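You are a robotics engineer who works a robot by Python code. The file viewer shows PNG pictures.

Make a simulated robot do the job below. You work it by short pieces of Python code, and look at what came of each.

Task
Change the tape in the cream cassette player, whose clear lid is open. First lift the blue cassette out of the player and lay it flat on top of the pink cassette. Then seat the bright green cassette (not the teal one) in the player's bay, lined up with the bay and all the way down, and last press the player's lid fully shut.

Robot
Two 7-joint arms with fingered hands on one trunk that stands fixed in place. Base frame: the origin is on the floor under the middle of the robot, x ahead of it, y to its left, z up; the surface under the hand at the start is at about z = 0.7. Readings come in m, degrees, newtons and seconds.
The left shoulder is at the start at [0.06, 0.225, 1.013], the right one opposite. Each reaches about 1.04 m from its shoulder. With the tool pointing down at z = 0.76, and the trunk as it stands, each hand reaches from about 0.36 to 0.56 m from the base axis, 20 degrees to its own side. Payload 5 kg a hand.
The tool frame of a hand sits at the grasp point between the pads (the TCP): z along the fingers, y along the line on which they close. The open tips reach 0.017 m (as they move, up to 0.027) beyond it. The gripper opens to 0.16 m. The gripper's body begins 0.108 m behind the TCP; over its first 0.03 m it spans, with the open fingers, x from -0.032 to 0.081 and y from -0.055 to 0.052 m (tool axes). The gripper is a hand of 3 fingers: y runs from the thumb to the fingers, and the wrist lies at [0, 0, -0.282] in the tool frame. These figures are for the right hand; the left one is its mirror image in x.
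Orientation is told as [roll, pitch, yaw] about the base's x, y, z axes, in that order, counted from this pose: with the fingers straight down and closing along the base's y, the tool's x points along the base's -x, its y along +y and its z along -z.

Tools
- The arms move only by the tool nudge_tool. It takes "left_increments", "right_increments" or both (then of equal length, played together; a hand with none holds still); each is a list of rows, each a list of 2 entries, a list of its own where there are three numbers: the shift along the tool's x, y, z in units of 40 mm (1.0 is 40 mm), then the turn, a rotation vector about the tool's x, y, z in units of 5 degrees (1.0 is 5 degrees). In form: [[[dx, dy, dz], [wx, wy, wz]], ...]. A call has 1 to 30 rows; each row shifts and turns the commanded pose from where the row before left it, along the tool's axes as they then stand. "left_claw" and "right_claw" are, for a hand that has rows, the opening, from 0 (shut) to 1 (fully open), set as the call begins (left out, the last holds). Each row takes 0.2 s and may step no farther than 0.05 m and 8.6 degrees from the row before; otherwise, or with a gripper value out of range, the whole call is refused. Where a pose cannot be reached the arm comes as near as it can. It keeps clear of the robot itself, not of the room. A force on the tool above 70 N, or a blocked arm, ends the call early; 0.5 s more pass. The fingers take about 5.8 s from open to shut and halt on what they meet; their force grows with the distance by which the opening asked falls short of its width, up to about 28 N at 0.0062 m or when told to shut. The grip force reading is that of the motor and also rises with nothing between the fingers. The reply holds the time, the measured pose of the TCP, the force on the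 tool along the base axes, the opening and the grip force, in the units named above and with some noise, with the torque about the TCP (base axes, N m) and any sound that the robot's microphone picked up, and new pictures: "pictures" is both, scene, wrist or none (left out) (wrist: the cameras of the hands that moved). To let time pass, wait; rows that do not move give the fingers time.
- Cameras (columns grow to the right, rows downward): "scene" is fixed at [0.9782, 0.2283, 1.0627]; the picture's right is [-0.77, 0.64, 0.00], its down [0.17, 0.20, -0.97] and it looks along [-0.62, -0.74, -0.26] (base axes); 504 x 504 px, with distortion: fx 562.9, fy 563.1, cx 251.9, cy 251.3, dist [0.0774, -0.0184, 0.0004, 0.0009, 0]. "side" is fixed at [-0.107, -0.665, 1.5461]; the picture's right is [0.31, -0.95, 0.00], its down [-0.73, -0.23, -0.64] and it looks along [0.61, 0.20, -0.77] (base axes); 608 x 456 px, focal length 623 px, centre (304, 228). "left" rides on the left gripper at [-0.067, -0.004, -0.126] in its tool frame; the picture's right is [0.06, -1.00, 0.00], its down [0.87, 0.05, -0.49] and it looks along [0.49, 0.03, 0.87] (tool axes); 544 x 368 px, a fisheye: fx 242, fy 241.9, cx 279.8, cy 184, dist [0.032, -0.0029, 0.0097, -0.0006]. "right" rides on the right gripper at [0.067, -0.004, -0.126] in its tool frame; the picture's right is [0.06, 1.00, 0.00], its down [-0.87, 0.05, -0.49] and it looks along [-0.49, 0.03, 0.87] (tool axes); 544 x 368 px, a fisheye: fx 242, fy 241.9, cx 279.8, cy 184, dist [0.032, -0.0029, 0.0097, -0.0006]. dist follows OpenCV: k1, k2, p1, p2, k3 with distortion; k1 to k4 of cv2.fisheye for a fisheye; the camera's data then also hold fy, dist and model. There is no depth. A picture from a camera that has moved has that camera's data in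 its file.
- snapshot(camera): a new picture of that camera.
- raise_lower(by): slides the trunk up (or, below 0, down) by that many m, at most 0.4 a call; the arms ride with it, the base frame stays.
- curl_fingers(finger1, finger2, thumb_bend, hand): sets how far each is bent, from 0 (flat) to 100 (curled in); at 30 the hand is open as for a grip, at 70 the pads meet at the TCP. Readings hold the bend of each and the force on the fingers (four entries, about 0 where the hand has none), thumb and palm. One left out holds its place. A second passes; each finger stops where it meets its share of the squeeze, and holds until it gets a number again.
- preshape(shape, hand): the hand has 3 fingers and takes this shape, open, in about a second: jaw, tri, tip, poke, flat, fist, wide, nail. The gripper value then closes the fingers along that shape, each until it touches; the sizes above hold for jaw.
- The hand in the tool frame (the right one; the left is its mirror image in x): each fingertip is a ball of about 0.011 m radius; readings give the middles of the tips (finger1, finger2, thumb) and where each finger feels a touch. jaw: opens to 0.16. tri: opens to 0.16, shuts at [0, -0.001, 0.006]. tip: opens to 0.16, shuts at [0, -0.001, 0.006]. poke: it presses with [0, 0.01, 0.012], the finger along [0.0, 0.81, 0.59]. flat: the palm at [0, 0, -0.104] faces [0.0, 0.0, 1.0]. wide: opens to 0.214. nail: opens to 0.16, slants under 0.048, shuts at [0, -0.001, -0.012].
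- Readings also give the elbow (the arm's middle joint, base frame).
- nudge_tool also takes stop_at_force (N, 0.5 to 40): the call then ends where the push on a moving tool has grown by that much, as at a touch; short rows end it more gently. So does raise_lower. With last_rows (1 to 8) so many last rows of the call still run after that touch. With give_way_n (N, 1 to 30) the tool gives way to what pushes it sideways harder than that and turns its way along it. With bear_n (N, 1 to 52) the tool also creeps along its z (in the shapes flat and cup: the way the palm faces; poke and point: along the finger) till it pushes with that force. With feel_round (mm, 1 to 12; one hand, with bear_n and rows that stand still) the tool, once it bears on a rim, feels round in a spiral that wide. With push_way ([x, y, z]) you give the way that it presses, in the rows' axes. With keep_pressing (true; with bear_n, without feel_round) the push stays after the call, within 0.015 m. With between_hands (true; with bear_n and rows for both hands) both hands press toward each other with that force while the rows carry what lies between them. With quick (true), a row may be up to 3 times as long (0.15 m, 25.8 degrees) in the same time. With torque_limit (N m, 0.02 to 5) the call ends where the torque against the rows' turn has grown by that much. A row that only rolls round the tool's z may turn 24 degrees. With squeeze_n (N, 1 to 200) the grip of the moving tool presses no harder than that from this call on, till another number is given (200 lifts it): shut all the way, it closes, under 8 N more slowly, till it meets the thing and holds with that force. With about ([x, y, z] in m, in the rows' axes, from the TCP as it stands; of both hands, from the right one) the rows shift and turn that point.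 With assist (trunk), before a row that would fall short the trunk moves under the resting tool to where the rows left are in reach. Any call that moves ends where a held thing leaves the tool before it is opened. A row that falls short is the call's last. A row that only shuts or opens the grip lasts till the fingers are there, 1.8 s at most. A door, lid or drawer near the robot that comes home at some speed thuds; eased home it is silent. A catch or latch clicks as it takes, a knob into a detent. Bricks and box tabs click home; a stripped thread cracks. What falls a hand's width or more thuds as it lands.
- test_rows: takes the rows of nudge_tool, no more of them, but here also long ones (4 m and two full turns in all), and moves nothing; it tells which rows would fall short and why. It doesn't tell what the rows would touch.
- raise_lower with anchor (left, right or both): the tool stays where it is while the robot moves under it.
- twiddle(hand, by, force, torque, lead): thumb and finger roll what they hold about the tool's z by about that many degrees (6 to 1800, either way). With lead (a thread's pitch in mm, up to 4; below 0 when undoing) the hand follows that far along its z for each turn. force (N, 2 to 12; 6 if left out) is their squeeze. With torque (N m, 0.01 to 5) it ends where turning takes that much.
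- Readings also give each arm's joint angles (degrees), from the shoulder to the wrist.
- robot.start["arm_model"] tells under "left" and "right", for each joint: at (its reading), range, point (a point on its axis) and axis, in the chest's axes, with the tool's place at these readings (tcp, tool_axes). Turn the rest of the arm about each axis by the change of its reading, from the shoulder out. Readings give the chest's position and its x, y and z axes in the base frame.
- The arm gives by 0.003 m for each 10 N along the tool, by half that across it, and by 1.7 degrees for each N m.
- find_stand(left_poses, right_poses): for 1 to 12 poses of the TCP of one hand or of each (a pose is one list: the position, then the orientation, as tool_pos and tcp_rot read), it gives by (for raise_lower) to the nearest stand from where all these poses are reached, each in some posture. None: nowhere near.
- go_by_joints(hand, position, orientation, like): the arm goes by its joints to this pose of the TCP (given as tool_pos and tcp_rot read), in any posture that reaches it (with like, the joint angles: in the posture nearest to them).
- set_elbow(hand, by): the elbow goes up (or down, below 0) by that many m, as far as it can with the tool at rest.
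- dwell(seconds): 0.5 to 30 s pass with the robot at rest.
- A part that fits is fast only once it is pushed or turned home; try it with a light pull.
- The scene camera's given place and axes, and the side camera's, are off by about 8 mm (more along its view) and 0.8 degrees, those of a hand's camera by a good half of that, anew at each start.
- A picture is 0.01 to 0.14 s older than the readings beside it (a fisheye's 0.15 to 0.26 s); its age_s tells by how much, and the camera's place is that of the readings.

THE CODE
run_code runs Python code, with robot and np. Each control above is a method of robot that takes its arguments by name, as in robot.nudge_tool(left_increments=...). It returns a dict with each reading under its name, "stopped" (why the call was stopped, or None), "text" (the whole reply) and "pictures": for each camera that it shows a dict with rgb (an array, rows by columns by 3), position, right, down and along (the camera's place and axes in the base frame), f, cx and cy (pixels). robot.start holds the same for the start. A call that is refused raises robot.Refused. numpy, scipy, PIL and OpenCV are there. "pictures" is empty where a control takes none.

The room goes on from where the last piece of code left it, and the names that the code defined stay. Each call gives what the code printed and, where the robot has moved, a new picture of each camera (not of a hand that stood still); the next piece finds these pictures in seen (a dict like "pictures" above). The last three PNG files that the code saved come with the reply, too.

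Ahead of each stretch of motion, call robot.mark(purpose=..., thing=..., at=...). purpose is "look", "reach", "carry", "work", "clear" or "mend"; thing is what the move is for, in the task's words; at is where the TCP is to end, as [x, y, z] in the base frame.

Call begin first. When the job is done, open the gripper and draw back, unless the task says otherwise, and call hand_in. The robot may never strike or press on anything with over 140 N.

Request:
begin()

```text
The code runs in /workdir/runs/start0.
time_s: 0.0
left_tool_pos: [0.6038, -0.1227, 1.0218]
left_tcp_rot: [0.1, 0.2, 0.0]
left_contact_force: [0.4, 0.8, 0.3]
left_torque: [-0.02, -0.01, -0.02]
left_gripper_width: 0.1602
left_grasp_force: 0.2
left_shape: jaw
left_bend: [30.0, 30.0, 30.0]
left_finger forces: [0.0, 0.1, 0.0, 0.0, 0.0, 0.1]
left_fingertips: [[-0.0148, 0.0905, 0.0062], [0.0149, 0.0911, 0.0067], [0.0005, -0.0928, 0.0051]]
left_joint angles: [-45.7, 49.9, -16.8, 59.1, -34.3, 99.7, 93.6]
left_elbow: [0.3017, 0.0882, 1.3074]
right_tool_pos: [0.4366, -0.5799, 0.9647]
right_tcp_rot: [0.0, -0.1, -0.1]
right_contact_force: [-0.5, 0.7, -1.1]
right_torque: [0.02, 0.02, 0.0]
right_gripper_width: 0.1597
right_grasp_force: 0.2
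right_shape: jaw
right_bend: [30.0, 30.0, 30.0]
right_finger forces: [0.0, 0.1, 0.1, 0.1, 0.0, 0.0]
right_fingertips: [[0.0146, 0.0899, 0.0067], [-0.0153, 0.0899, 0.0065], [-0.0006, -0.0916, 0.005]]
right_joint angles: [29.2, 7.0, -4.5, 97.7, -39.5, 76.0, -138.7]
right_elbow: [0.1322, -0.403, 1.3653]
trunk travel left (down, up): [-0.401, 0.189]
chest position: [0.0066, -0.0103, 1.0154]
chest axes: [[1.0, 0.0001, -0.0069], [0.0, 0.9999, 0.0101], [0.0069, -0.0101, 0.9999]]
at 0 s; pictures: scene, right, left, side
```

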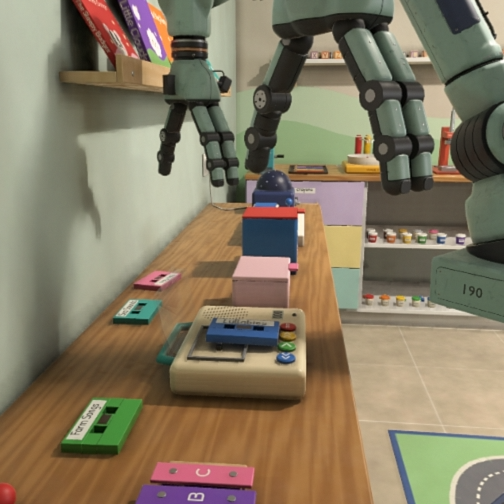

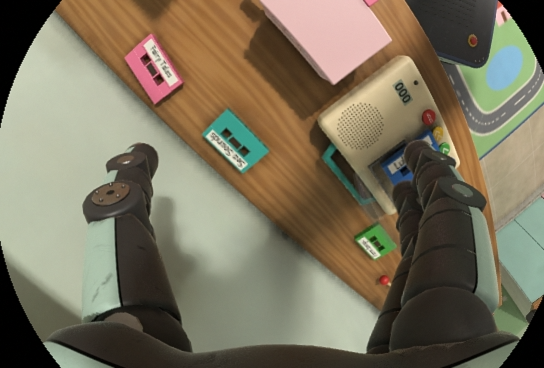

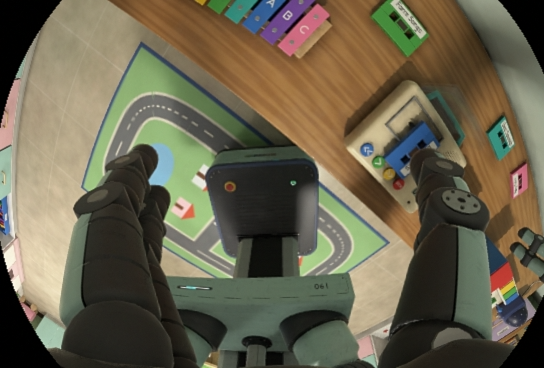

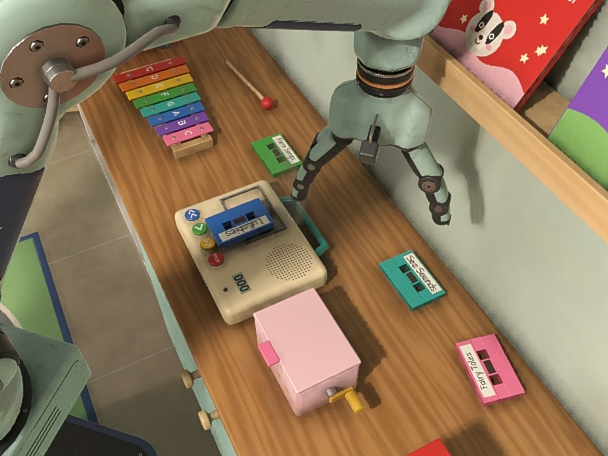

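```python
import cv2, os
from PIL import Image
print(robot.start.keys())
P=robot.start['pictures']
for k,v in P.items():
    print(k,{a:(b if a!='rgb' else b.shape) for a,b in v.items()})
def crop(p,box,s,name,grid=True):
    im=p['rgb'] if isinstance(p,dict) else p
    x0,y0,x1,y1=box
    c=cv2.resize(im[y0:y1,x0:x1],None,fx=s,fy=s,interpolation=cv2.INTER_CUBIC).copy()
    if grid:
        st=10 if s>=6 else 20
        for x in range((x0//st+1)*st,x1,st):
            X=int((x-x0+0.5)*s); cv2.line(c,(X,0),(X,8),(255,255,0),1); cv2.putText(c,str(x),(X-12,20),0,0.4,(255,255,0),1)
        for y in range((y0//st+1)*st,y1,st):
            Y=int((y-y0+0.5)*s); cv2.line(c,(0,Y),(8,Y),(255,255,0),1); cv2.putText(c,str(y),(10,Y+4),0,0.4,(255,255,0),1)
    Image.fromarray(c).save(name)
crop(P['side'],(160,120,340,330),5,'a.png')
crop(P['scene'],(140,280,320,410),6,'b.png')
crop(P['left'],(330,0,530,220),5,'c.png')
print(robot.start['arm_model'])
```

```text
dict_keys(['stopped', 'text', 'time_s', 'left_tool_pos', 'left_tcp_rot', 'left_contact_force', 'left_torque', 'left_gripper_width', 'left_grasp_force', 'left_shape', 'left_bend', 'left_finger forces', 'left_fingertips', 'left_joint angles', 'left_elbow', 'right_tool_pos', 'right_tcp_rot', 'right_contact_force', 'right_torque', 'right_gripper_width', 'right_grasp_force', 'right_shape', 'right_bend', 'right_finger forces', 'right_fingertips', 'right_joint angles', 'right_elbow', 'trunk travel left (down, up)', 'chest position', 'chest axes', 'pictures', 'arm_model'])
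scene {'position': array([0.9782, 0.2283, 1.0627]), 'right': array([-0.7651,  0.6439,  0.    ]), 'down': array([ 0.1666,  0.1979, -0.966 ]), 'along': array([-0.622 , -0.739 , -0.2587]), 'f': 562.9, 'cx': 251.9, 'cy': 251.3, 'fy': 563.1, 'dist': array([ 0.0774, -0.0184,  0.0004,  0.0009,  0.    ]), 'model': 'radial', 'age_s': 0.036, 'rgb': (504, 504, 3)}
right {'position': array([ 0.3701, -0.5825,  1.0905]), 'right': array([-0.0637,  0.998 ,  0.0013]), 'down': array([0.8696, 0.055 , 0.4908]), 'along': array([ 0.4897,  0.0325, -0.8713]), 'f': 242.0, 'cx': 279.8, 'cy': 184.0, 'fy': 241.9, 'dist': array([ 0.032 , -0.0029,  0.0097, -0.0006]), 'model': 'fisheye', 'age_s': 0.202, 'rgb': (368, 544, 3)}
left {'position': array([ 0.6698, -0.1249,  1.1462]), 'right': array([-6.260e-02, -9.981e-01, -4.000e-04]), 'down': array([-0.8681,  0.0542,  0.4934]), 'along': array([-0.4925,  0.0312, -0.8698]), 'f': 242.0, 'cx': 279.8, 'cy': 184.0, 'fy': 241.9, 'dist': array([ 0.032 , -0.0029,  0.0097, -0.0006]), 'model': 'fisheye', 'age_s': 0.228, 'rgb': (368, 544, 3)}
side {'position': array([-0.107 , -0.665 ,  1.5461]), 'right': array([ 0.3063, -0.9519,  0.    ]), 'down': array([-0.7291, -0.2346, -0.6429]), 'along': array([ 0.612 ,  0.1969, -0.766 ]), 'f': 623.3, 'cx': 304.0, 'cy': 228.0, 'age_s': 0.035, 'rgb': (456, 608, 3)}
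{'left': {'at': [-45.69, 49.93, -16.77, 59.13, -34.26, 99.72, 93.56], 'range': [[-129.0, 129.0], [-84.0, 118.0], [-147.0, 147.0], [2.0, 147.0], [-164.0, 164.0], [-164.0, 164.0], [-172.0, 172.0]], 'point': [[0.0542, 0.1748, -0.1646], [0.0531, 0.235, -0.0048], [0.1168, 0.2006, 0.0915], [0.2905, 0.1015, 0.2929], [0.3883, 0.0382, 0.32], [0.5857, -0.0964, 0.2954], [0.5866, -0.0978, 0.2254]], 'axis': [[-0.0065, 0.3524, 0.9358], [0.7173, 0.6537, -0.2412], [-0.529, 0.2856, -0.7991], [0.5559, 0.8281, -0.072], [-0.8218, 0.5605, 0.1023], [0.0478, 0.8742, 0.4833], [-0.0122, 0.0201, 0.9997]], 'slides': [False, False, False, False, False, False, False], 'tcp': [0.5892, -0.1021, 0.0137], 'tool_axes': [[-0.9999, -0.0002, -0.0122], [0.0, 0.9998, -0.0201], [0.0122, -0.0201, -0.9997]]}, 'right': {'at': [29.17, 7.05, -4.48, 97.65, -39.49, 76.03, -138.7], 'range': [[-129.0, 129.0], [-84.0, 118.0], [-147.0, 147.0], [2.0, 147.0], [-164.0, 164.0], [-164.0, 164.0], [-172.0, 172.0]], 'point': [[0.0541, -0.1577, -0.1613], [0.053, -0.2146, -0.0003], [0.0652, -0.2613, 0.1102], [0.1257, -0.3887, 0.3564], [0.2252, -0.4539, 0.3436], [0.4191, -0.5553, 0.2445], [0.42, -0.5567, 0.1745]], 'axis': [[0.0065, 0.3334, -0.9428], [0.4853, 0.8233, 0.2945], [0.1008, -0.3872, 0.9165], [0.5516, 0.7884, 0.2724], [0.8072, -0.4222, -0.4125], [0.6566, 0.5621, -0.5029], [0.013, -0.0198, -0.9997]], 'slides': [False, False, False, False, False, False, False], 'tcp': [0.4228, -0.5609, -0.0372], 'tool_axes': [[-0.9999, -0.0008, -0.0129], [-0.0005, 0.9998, -0.0198], [0.013, -0.0198, -0.9997]]}}
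at 0 s; pictures: a.png, b.png, c.png
```

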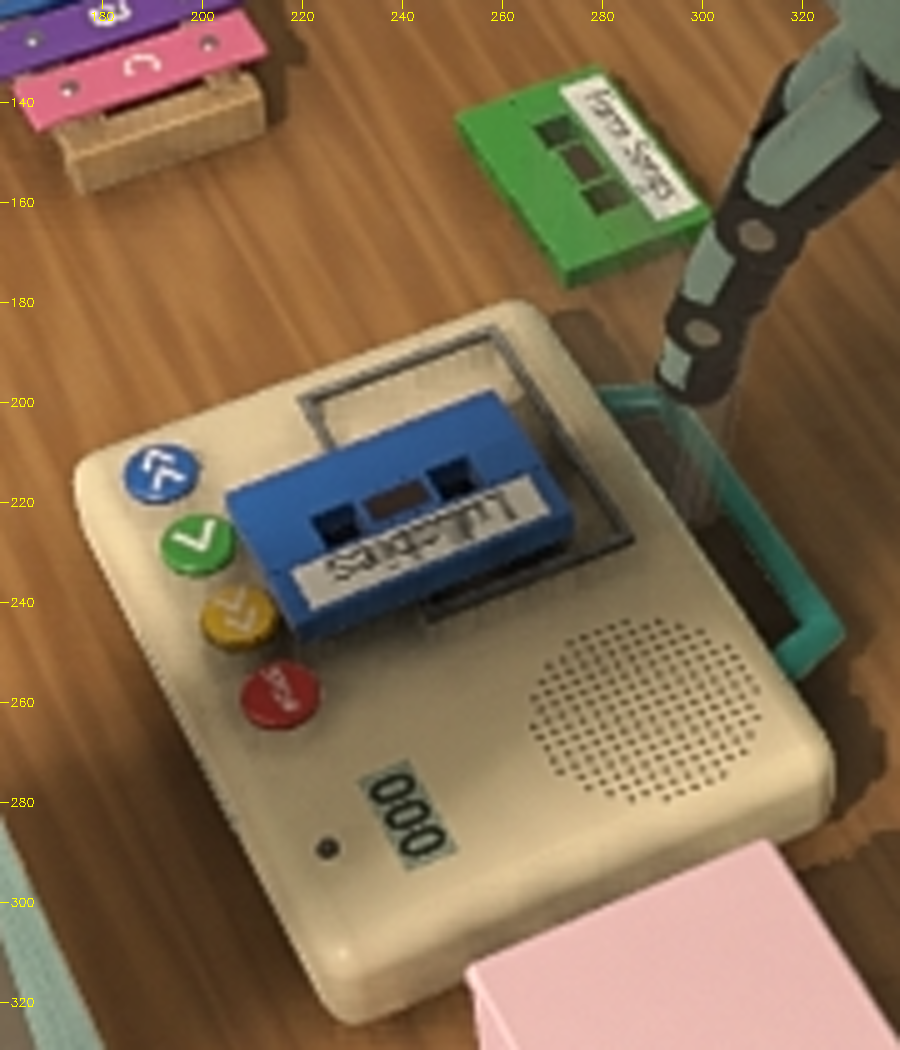

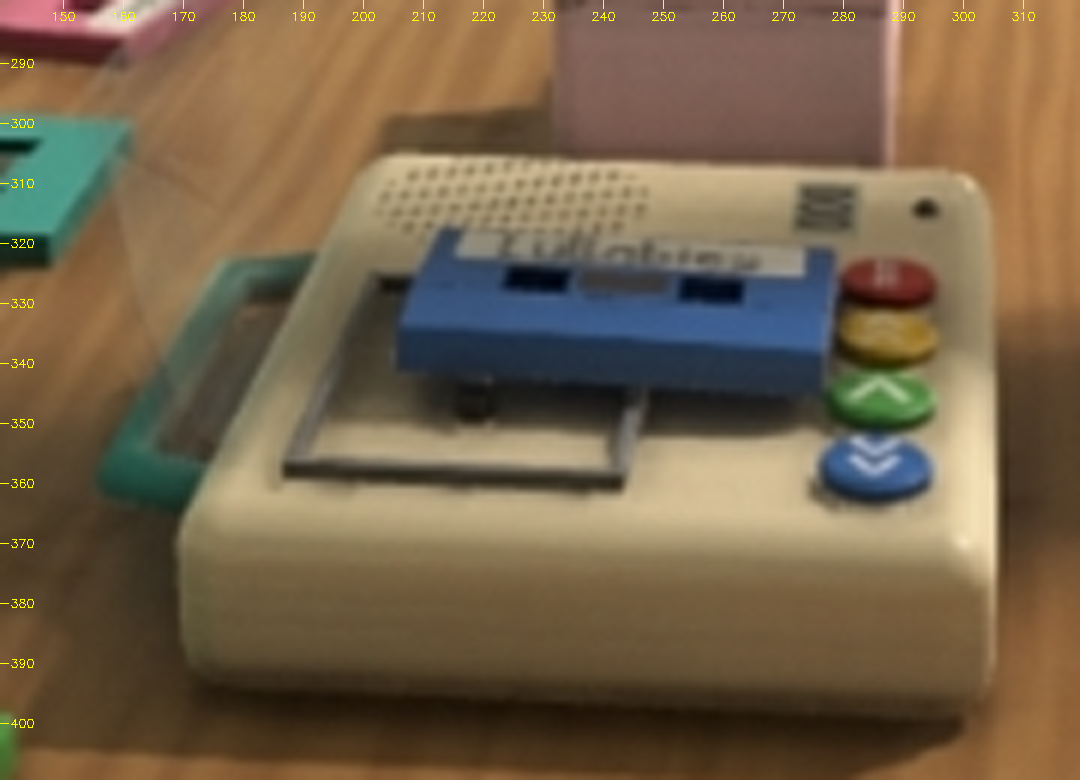

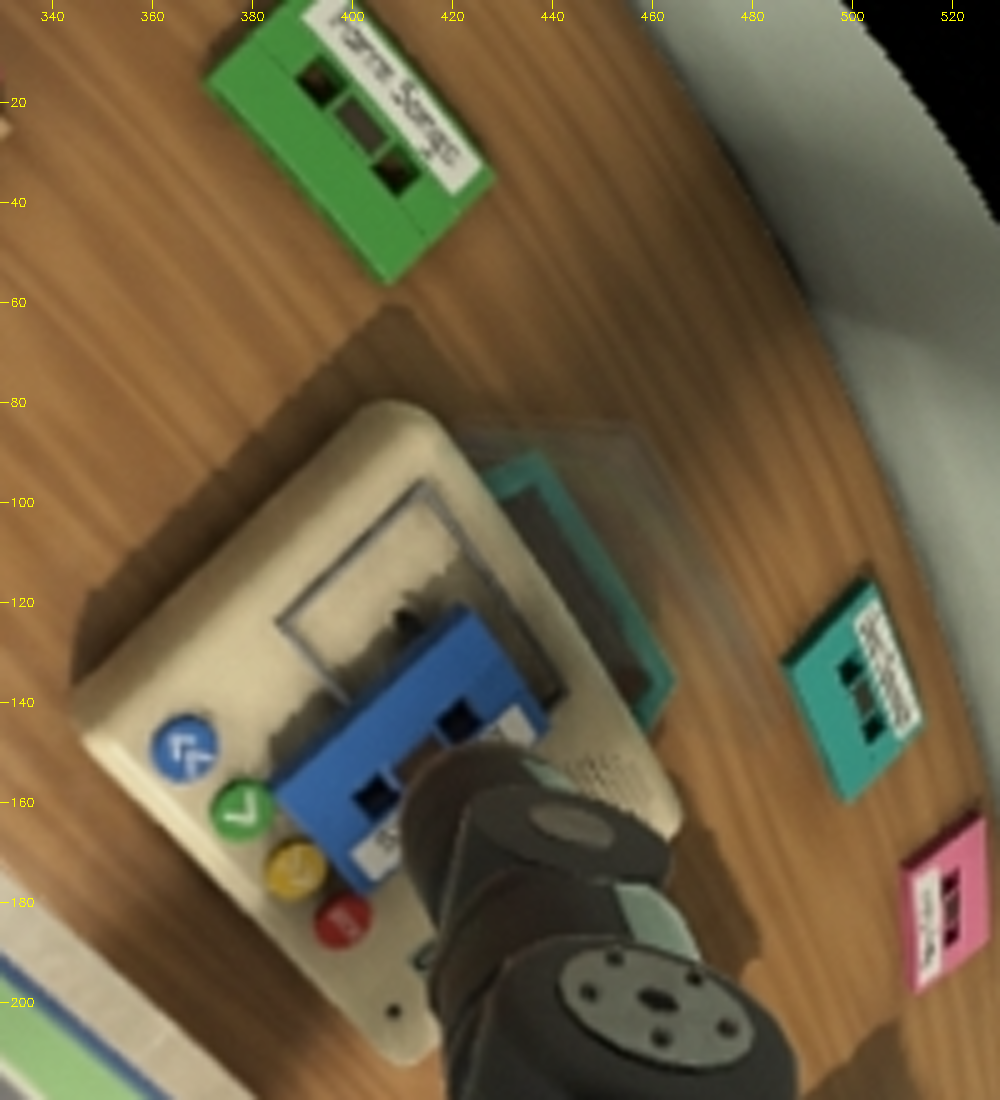

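```python
def avg(cam,n=8):
    ims=[];
    for i in range(n):
        r=robot.snapshot(camera=cam); p=r['pictures'][cam]; ims.append(p['rgb'].astype(np.float32))
    q=dict(p); q['rgb']=np.clip(np.mean(ims,0)+0.5,0,255).astype(np.uint8); q['f32']=np.mean(ims,0)
    return q
A={c:avg(c,6) for c in ['scene','side','left','right']}
print(robot.snapshot(camera='side')['text'][:200])
crop(A['right'],(300,40,470,280),5,'a.png')
crop(A['scene'],(140,270,320,410),6,'b.png')
crop(A['side'],(360,230,540,420),5,'c.png')
```

```text
taken
at 0 s; pictures: a.png, b.png, c.png
```

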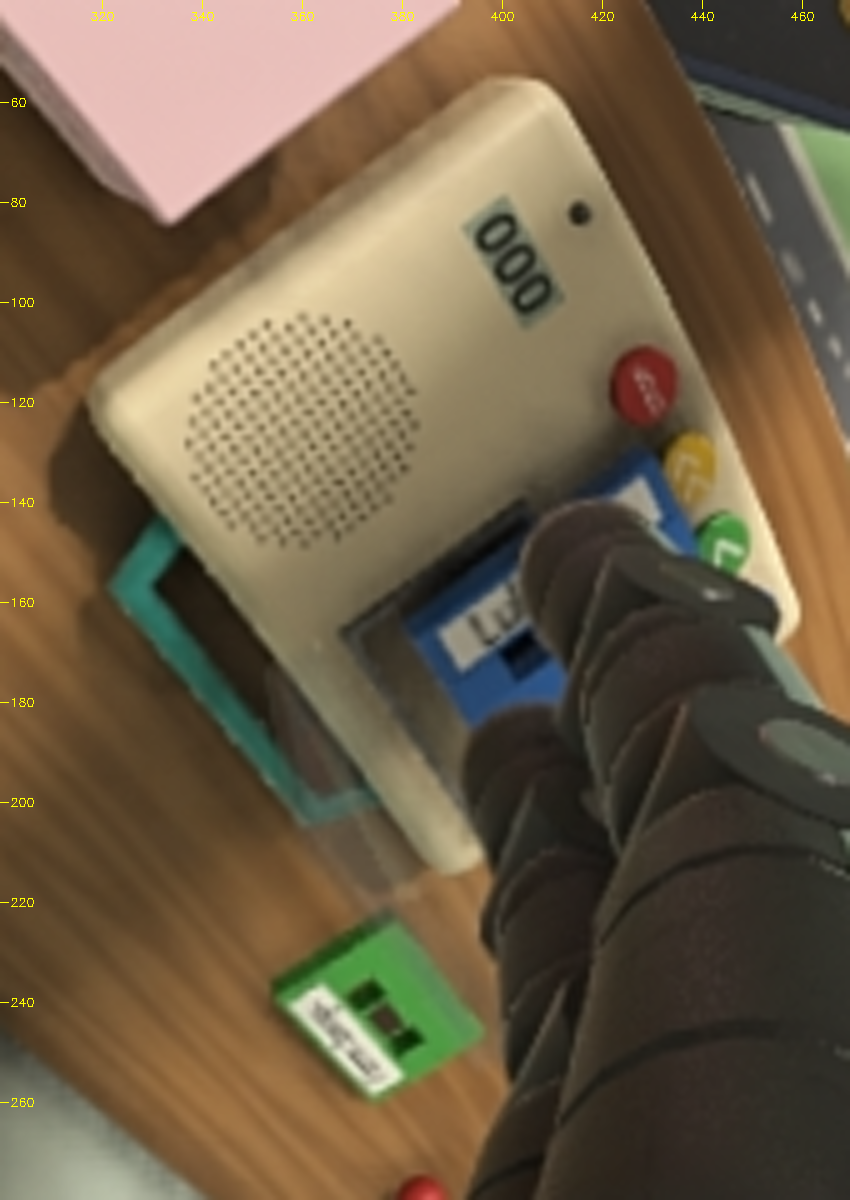

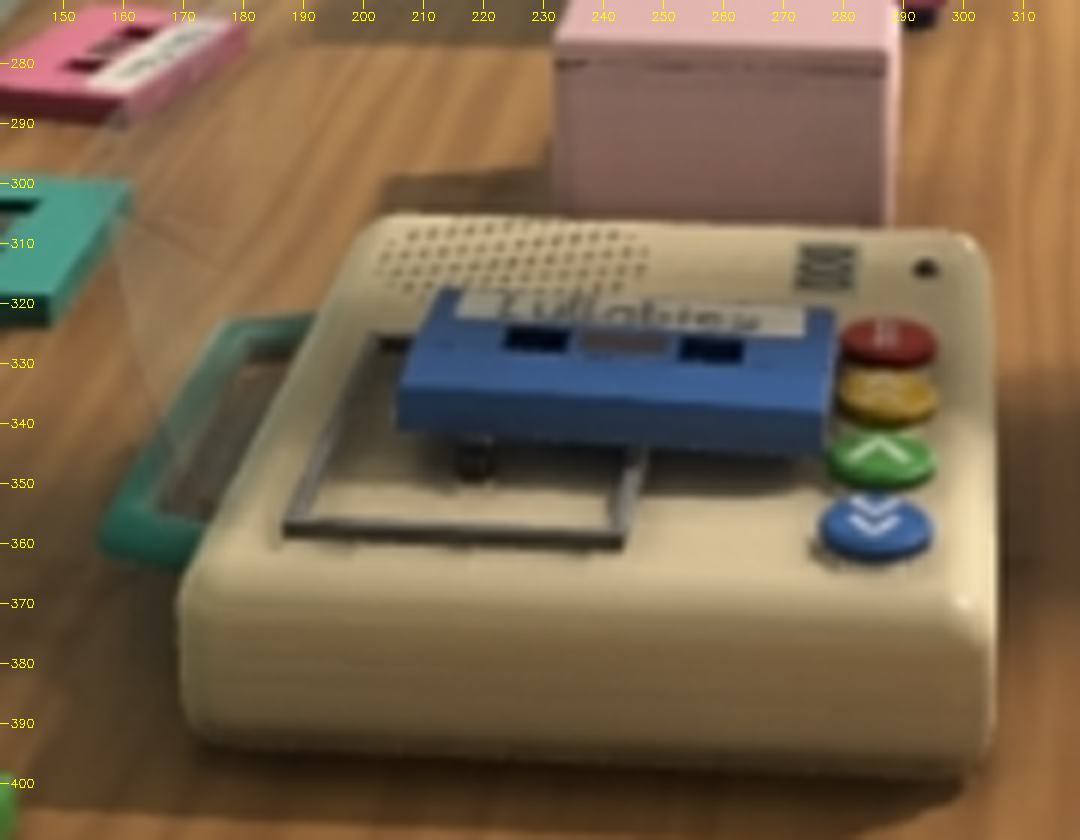

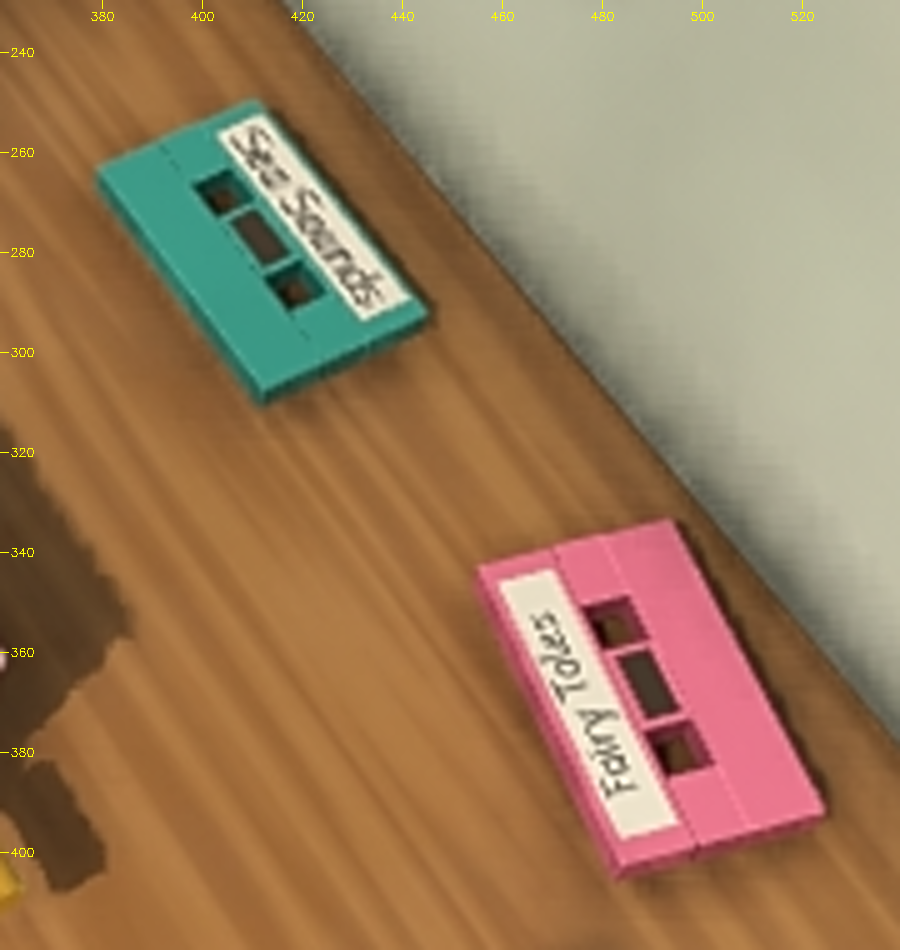

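```python
crop(A['right'],(110,20,290,190),6,'a.png')
crop(A['scene'],(50,260,200,460),6,'b.png')
crop(A['side'],(170,120,320,280),7,'c.png')
```

```text
at 0 s; pictures: a.png, b.png, c.png
```

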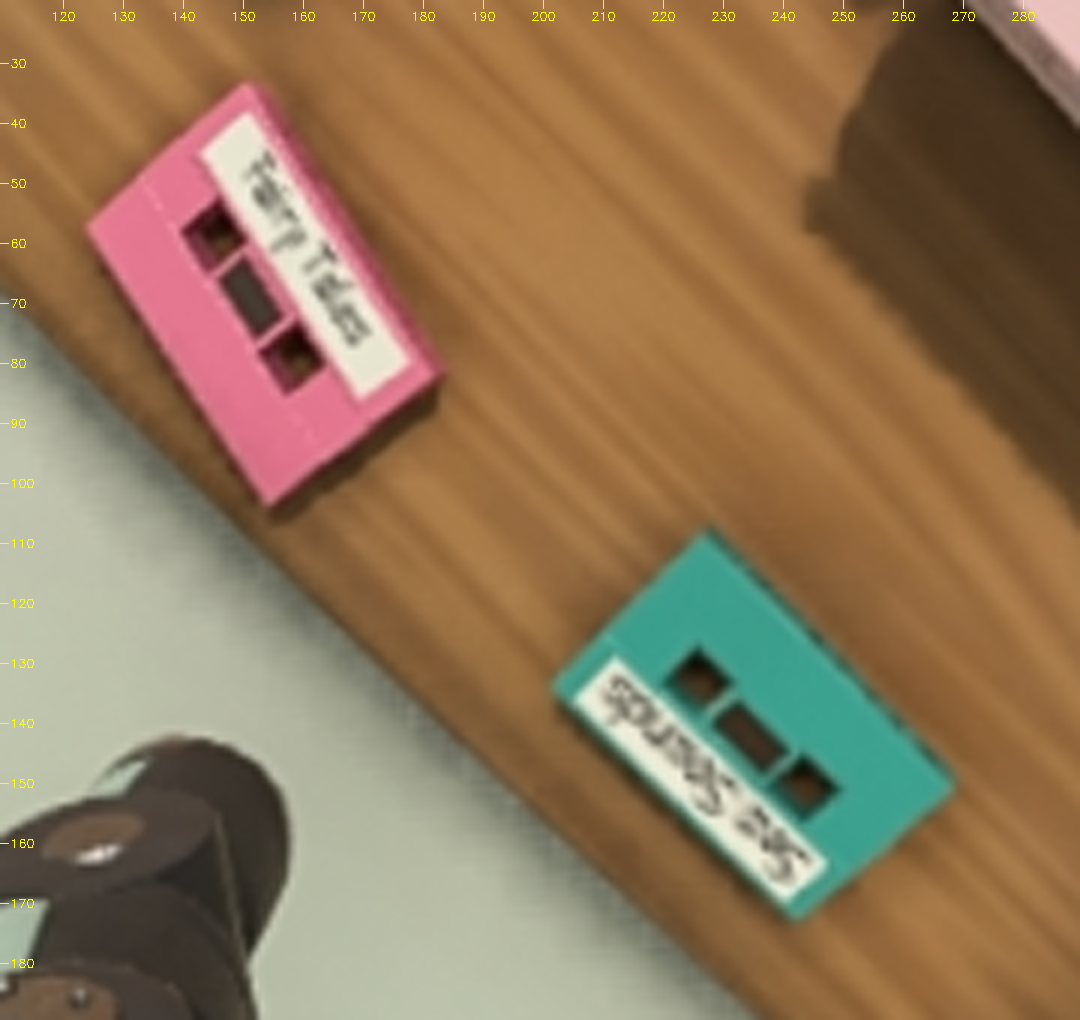

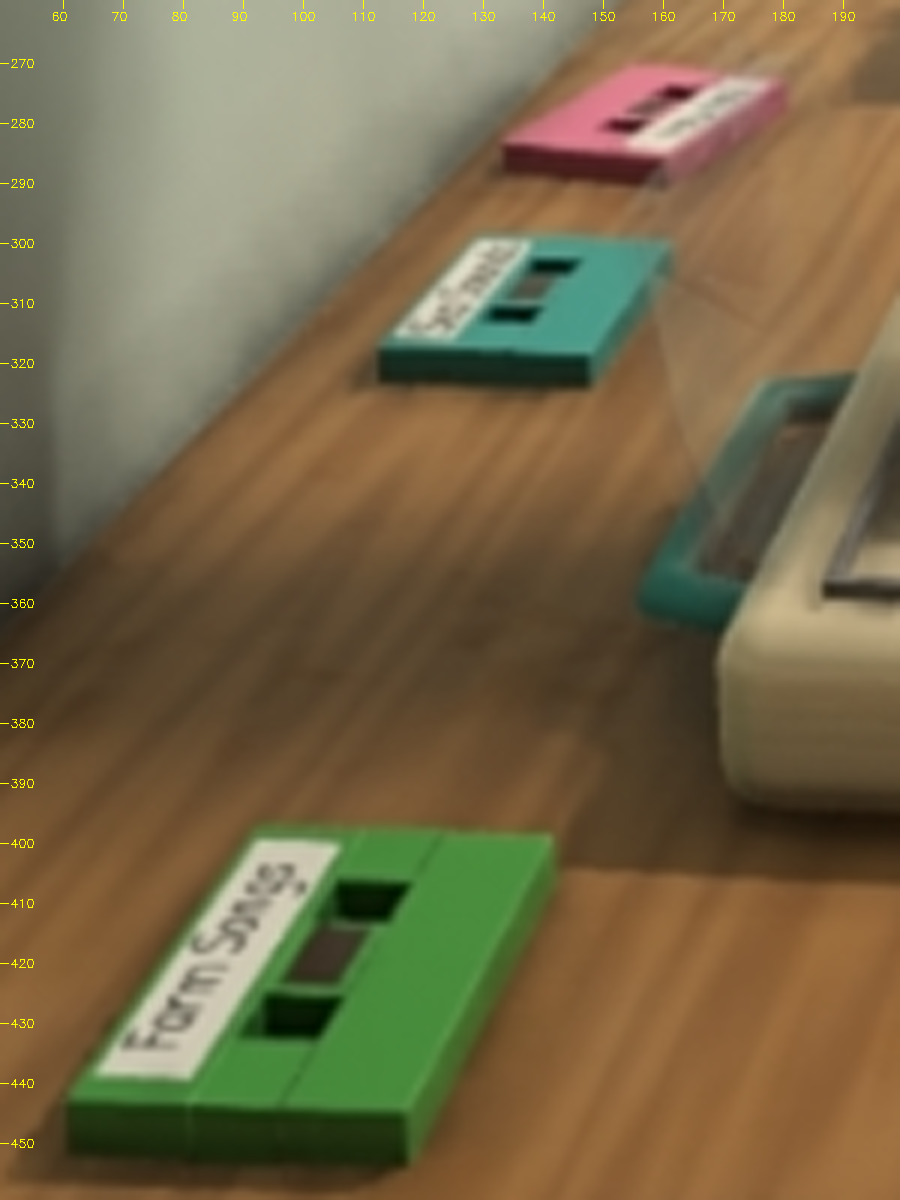

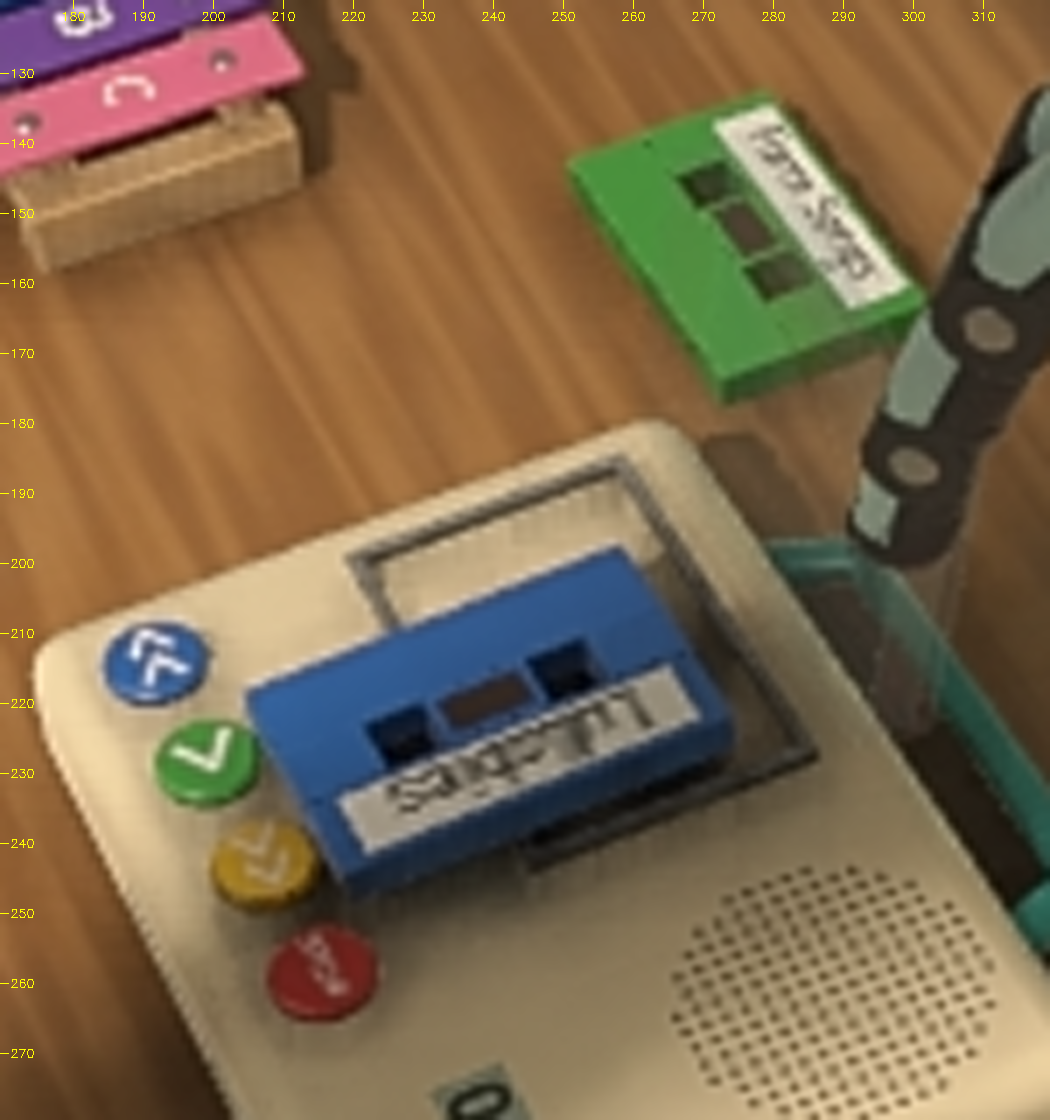

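```python
from scipy.spatial.transform import Rotation as Rot
from scipy.optimize import least_squares
np.set_printoptions(precision=4,suppress=True,linewidth=150)
def camR(p): 
    R=np.array([p['right'],p['down'],p['along']]).T
    u,s,vt=np.linalg.svd(R); return u@vt
def campose(p,corr=None):
    R=camR(p); t=np.array(p['position'],float)
    if corr is not None:
        t=t+R@corr[:3]; R=R@Rot.from_rotvec(corr[3:]).as_matrix()
    return R,t
def proj(p,X,corr=None):
    R,t=campose(p,corr); X=np.atleast_2d(X); c=(X-t)@R
    fx=p['f']; fy=p.get('fy',fx); m=p.get('model')
    if m=='fisheye':
        r=np.hypot(c[:,0],c[:,1]); th=np.arctan2(r,c[:,2]); k=p['dist']
        td=th*(1+k[0]*th**2+k[1]*th**4+k[2]*th**6+k[3]*th**8)
        x=c[:,0]/np.maximum(r,1e-12)*td; y=c[:,1]/np.maximum(r,1e-12)*td
    else:
        x=c[:,0]/c[:,2]; y=c[:,1]/c[:,2]
        if m=='radial':
            k1,k2,p1,p2,k3=p['dist']; r2=x*x+y*y; g=1+k1*r2+k2*r2**2+k3*r2**3
            x,y=x*g+2*p1*x*y+p2*(r2+2*x*x), y*g+p1*(r2+2*y*y)+2*p2*x*y
    return np.c_[fx*x+p['cx'],fy*y+p['cy']]
def ray(p,uv,corr=None):
    R,t=campose(p,corr); fx=p['f']; fy=p.get('fy',fx); m=p.get('model')
    K=np.array([[fx,0,p['cx']],[0,fy,p['cy']],[0,0,1]]); u=np.array(uv,float).reshape(1,1,2)
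    if m=='fisheye': x=cv2.fisheye.undistortPoints(u,K,np.array(p['dist'],float)).ravel()
    elif m=='radial': x=cv2.undistortPoints(u,K,np.array(p['dist'],float)).ravel()
    else: x=np.array([(uv[0]-p['cx'])/fx,(uv[1]-p['cy'])/fy])
    d=R@np.array([x[0],x[1],1]); return t,d/np.linalg.norm(d)
def onz(p,uv,z,corr=None):
    t,d=ray(p,uv,corr); return t+d*(z-t[2])/d[2]
def tri(rays):
    M=np.zeros((3,3));b=np.zeros(3)
    for t,d in rays:
        Q=np.eye(3)-np.outer(d,d); M+=Q;b+=Q@t
    return np.linalg.solve(M,b)
obs=[]
def add(view,org,s,**pts):
    for k,(X,Y) in pts.items(): obs.append((view,k,np.array([org[0]+X/s-0.5,org[1]+Y/s-0.5])))
V={k:(k,A[k]) for k in A}
add('side',(170,120),7,gTL=(768,92),gTR=(925,297),gBR=(722,378),gBL=(567,162),bTL=(733,722),bTR=(345,876),bBR=(246,692),bBL=(620,545),yFL=(347,556),yBL=(622,455),yBR=(818,750),yFR=(532,866))
add('scene',(50,260),6,gTL=(66,1101),gTR=(255,824),gBR=(555,835),gBL=(410,1112),tTL=(378,347),tTR=(473,235),tBR=(672,240),tBL=(591,357),pTR=(665,160),pBR=(503,145),pBL=(632,65),pTL=(790,78))
add('left',(330,0),5,gBL=(203,80),gBR=(388,284),gTR=(494,178),tTL=(872,580),tTR=(928,728),tBR=(848,803),tBL=(785,664),pTR=(905,866),pBR=(983,815),pTL=(918,992),bBL=(470,610),bBR=(270,795),bTR=(365,893),bTL=(548,718),yBL=(424,479),yFL=(275,625),yBR=(568,692),led=(394,1011))
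add('right',(300,40),5,gTL=(372,1102),gTR=(274,995),gBR=(395,921),gBL=(485,1028),bTL=(410,628),bTR=(655,460),yBR=(338,632),yFR=(525,500),led=(580,213))
add('side',(360,230),5,tTL=(257,98),tTR=(430,311),tBR=(260,392),tBL=(96,173),pTL=(620,866),pTR=(478,566),pBR=(672,519),pBL=(826,811))
add('right',(110,20),6,tTL=(797,922),tTR=(550,690),tBR=(706,530),tBL=(957,787),pTL=(247,82),pTR=(440,375),pBR=(267,508),pBL=(85,228))
add('scene',(140,270),6,bTL=(440,287),bTR=(836,309),bBR=(826,413),bBL=(397,389),yBL=(283,522),yFL=(624,537),yBR=(370,335),led=(926,268))
add('side',(160,120),5,led=(328,849))
cams=['scene','side','left','right']
def BA(obs,verbose=True):
    names=sorted({o[1] for o in obs if sum(q[1]==o[1] for q in obs)>1})
    X0=np.array([tri([ray(V[v][1],uv) for v,k,uv in obs if k==n]) for n in names])
    sig={'scene':(0.006,0.010),'side':(0.006,0.010),'left':(0.003,0.006),'right':(0.003,0.006)}
    def res(x):
        C=dict(zip(cams,x[:24].reshape(4,6))); X=dict(zip(names,x[24:].reshape(-1,3))); r=[]
        for v,k,uv in obs:
            if k in X: r+=list((proj(V[v][1],X[k],C[V[v][0]])[0]-uv)/0.5)
        for c in cams: r+=list(C[c][:3]/sig[c][0])+list(C[c][3:]/sig[c][1])
        return np.array(r)
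    s=least_squares(res,np.r_[np.zeros(24),X0.ravel()],loss='soft_l1',f_scale=2,x_scale=0.01)
    C=dict(zip(cams,s.x[:24].reshape(4,6))); X=dict(zip(names,s.x[24:].reshape(-1,3)))
    if verbose:
        print('rms px',np.sqrt(np.mean(s.fun[:-24]**2))*0.5)
        for c in cams: print(c,C[c][:3],np.degrees(C[c][3:]))
        for n in names: print(n,X[n])
    return C,X
C,X=BA(obs)
for c in 'gtpb':
    q=[X[c+k] for k in ['TL','TR','BR','BL']]
    ax=(q[1]-q[0]+q[2]-q[3])/2; ay=(q[0]-q[3]+q[1]-q[2])/2
    print(c,np.mean(q,0),np.linalg.norm(ax),np.linalg.norm(ay),np.degrees(np.arctan2(ax[1],ax[0])),np.degrees(np.arctan2(ay[1],ay[0])))
q=[X['y'+k] for k in ['BL','BR','FR','FL']]
ax=(q[1]-q[0]+q[2]-q[3])/2; ay=(q[0]-q[3]+q[1]-q[2])/2
print('bay',np.mean(q,0),np.linalg.norm(ax),np.linalg.norm(ay),np.degrees(np.arctan2(ax[1],ax[0])),np.degrees(np.arctan2(ay[1],ay[0])))
```

```text
rms px 0.33043633499412256
scene [ 0.0002 -0.0025 -0.0064] [ 0.8134 -0.077  -0.0729]
side [-0.001  -0.0042  0.0004] [-0.1374  0.042   0.2708]
left [0.0003 0.0016 0.0042] [-0.0761 -0.623   0.1747]
right [-0.0014  0.0017  0.0001] [-0.4743 -0.0074 -0.1968]
bBL [ 0.5613 -0.3677  0.7639]
bBR [ 0.4913 -0.2976  0.7617]
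bTL [ 0.5162 -0.4128  0.7634]
bTR [ 0.4478 -0.3418  0.7629]
gBL [ 0.7401 -0.2816  0.7108]
gBR [ 0.6716 -0.3526  0.7117]
gTL [ 0.7854 -0.3265  0.7108]
gTR [ 0.7168 -0.3968  0.712 ]
led [ 0.3793 -0.3791  0.7464]
pBL [ 0.3642 -0.8434  0.7138]
pBR [ 0.4475 -0.7902  0.7131]
pTL [ 0.3297 -0.7893  0.7142]
pTR [ 0.4139 -0.7361  0.712 ]
tBL [ 0.5258 -0.592   0.7106]
tBR [ 0.4553 -0.662   0.713 ]
tTL [ 0.5706 -0.637   0.7128]
tTR [ 0.5011 -0.7076  0.7139]
yBL [ 0.604  -0.3516  0.7489]
yBR [ 0.5251 -0.4306  0.7487]
yFL [ 0.5505 -0.298   0.7485]
yFR [ 0.4714 -0.3777  0.7505]
g [ 0.7285 -0.3393  0.7113] 0.09847748245747168 0.06350345369213793 -134.15004223681743 -44.539262968296775
t [ 0.5132 -0.6496  0.7126] 0.09915071881070747 0.06408553057347571 -134.88187469135838 -45.039042787220865
p [ 0.3888 -0.7897  0.7133] 0.0992009984268775 0.06394891140207651 32.41357711448497 122.18338582753118
b [ 0.5042 -0.355   0.763 ] 0.09881769168729843 0.0629309562690717 134.45490634941174 -134.71624050250378
bay [ 0.5378 -0.3645  0.7491] 0.11200183697940233 0.07551151699110689 -134.85935416371515 -44.81115287312235
at 0 s; pictures: none, as the robot has not moved
```

```python
A2={c:avg(c,24) for c in ['scene','side','left','right']}
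def enh(p,box,s,name,gain=3,sg=6):
    im=p['f32'] if 'f32' in p else p['rgb'].astype(np.float32)
    b=cv2.GaussianBlur(im,(0,0),sg)
    e=np.clip(b*0.6+50+(im-b)*gain,0,255).astype(np.uint8)
    crop(e,box,s,name)
def chroma(p,box,s,name):
    im=p['f32'] if 'f32' in p else p['rgb'].astype(np.float32)
    r=(im[...,2]+1)/(im[...,0]+1)
    x0,y0,x1,y1=box
    e=np.clip((r-0.3)/0.5*255,0,255).astype(np.uint8)
    crop(np.dstack([e]*3),box,s,name)
enh(A2['scene'],(135,265,235,375),9,'a.png')
enh(A2['left'],(390,70,500,170),9,'b.png')
enh(A2['right'],(320,140,410,240),9,'c.png')
```

```text
at 0 s; pictures: a.png, b.png, c.png
```

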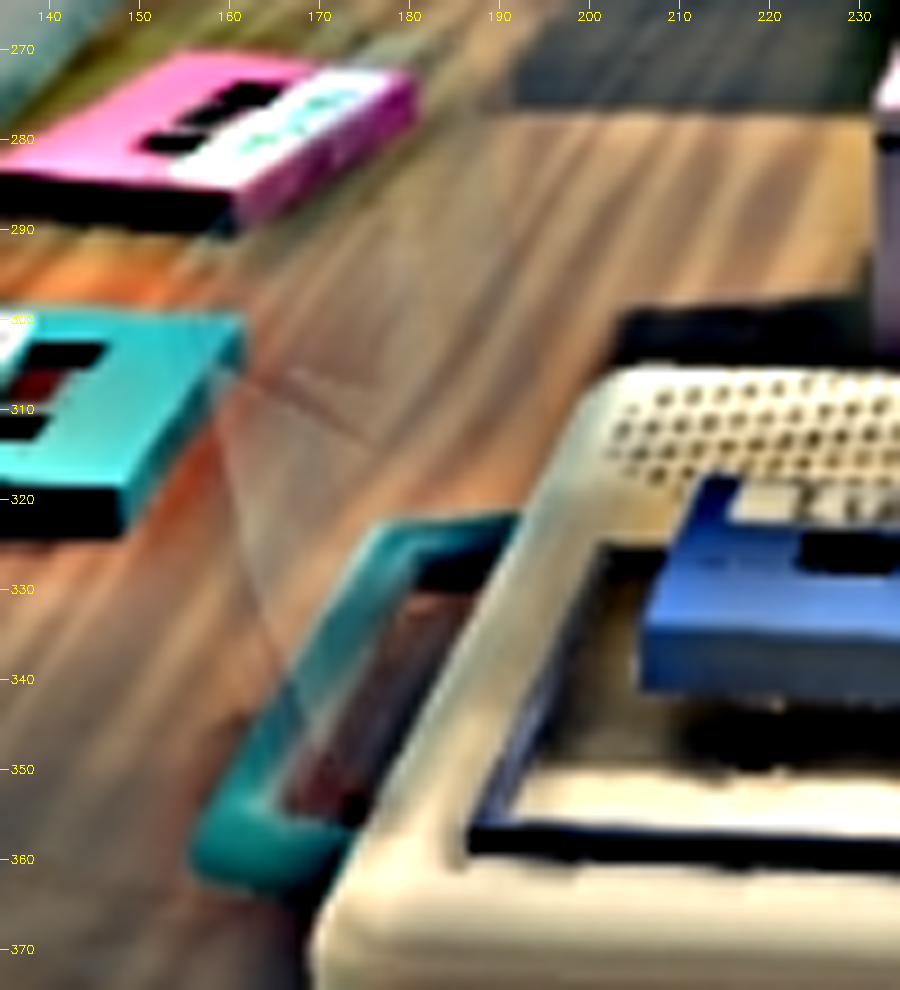

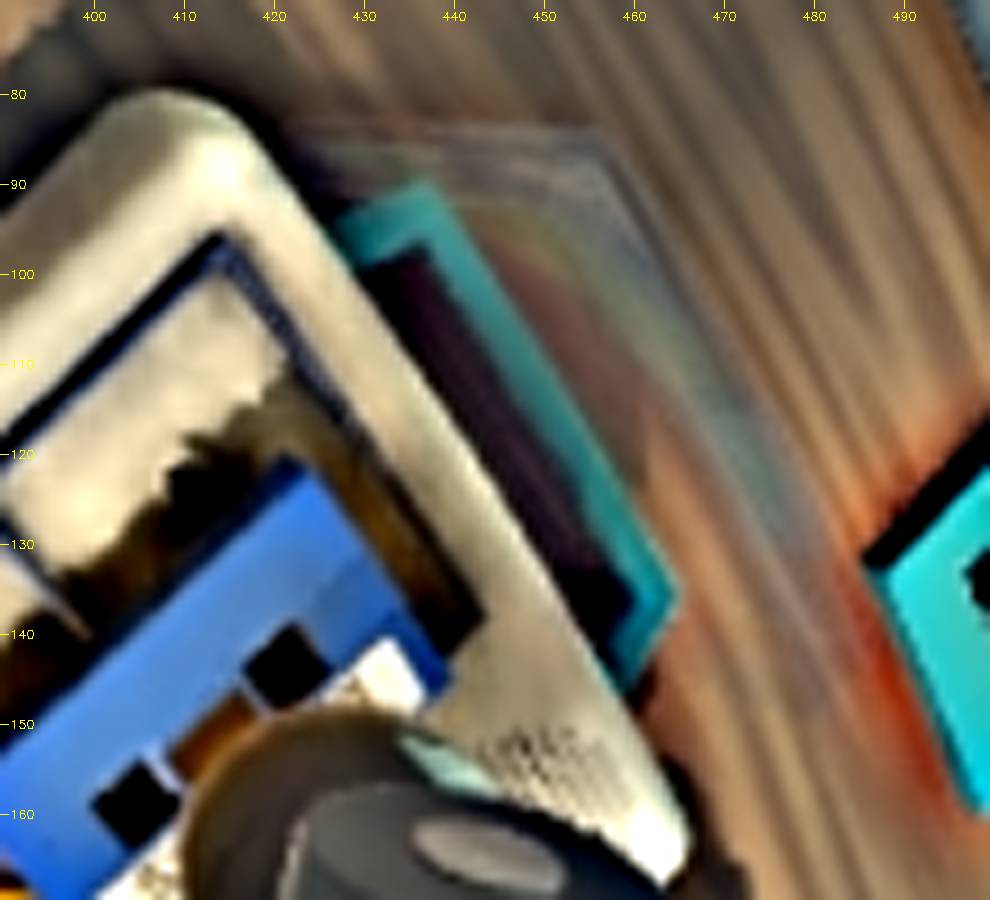

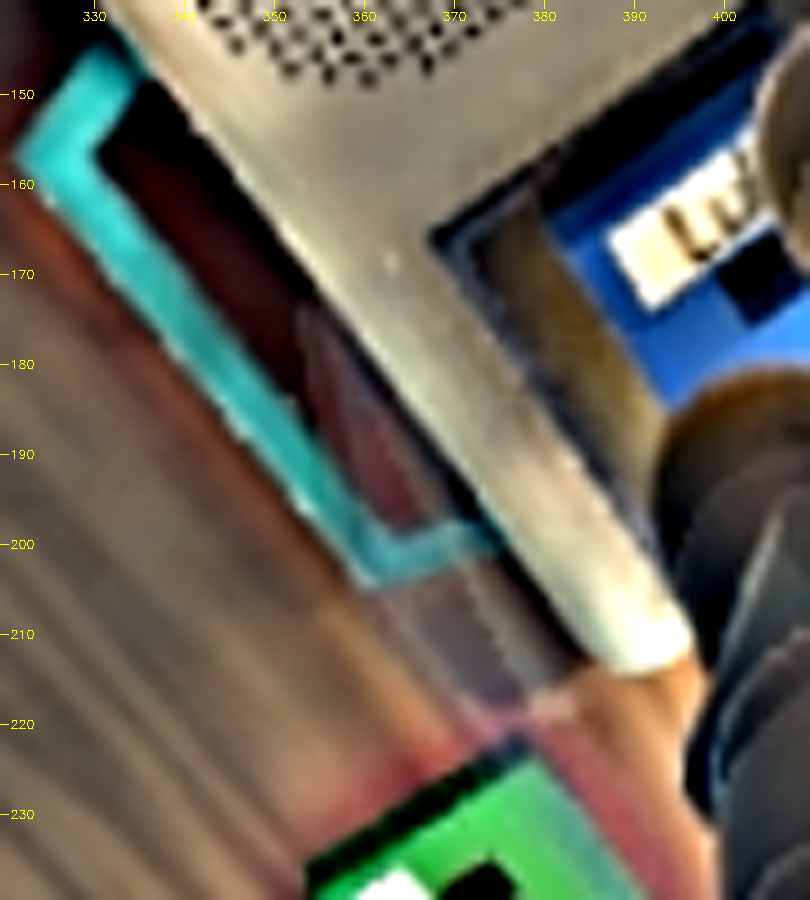

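```python
def chroma(p,box,s,name,lo=0.33,hi=0.65):
    im=p['f32'] if 'f32' in p else p['rgb'].astype(np.float32)
    r=(im[...,2]+1)/(im[...,0]+1)
    e=np.clip((r-lo)/(hi-lo)*255,0,255).astype(np.uint8)
    crop(np.dstack([e]*3),box,s,name)
chroma(A2['scene'],(135,255,235,375),8,'a.png')
chroma(A2['left'],(390,70,500,170),9,'b.png',0.35,0.8)
chroma(A2['side'],(240,130,330,250),8,'c.png',0.33,0.8)
```

```text
at 0 s; pictures: a.png, b.png, c.png
```

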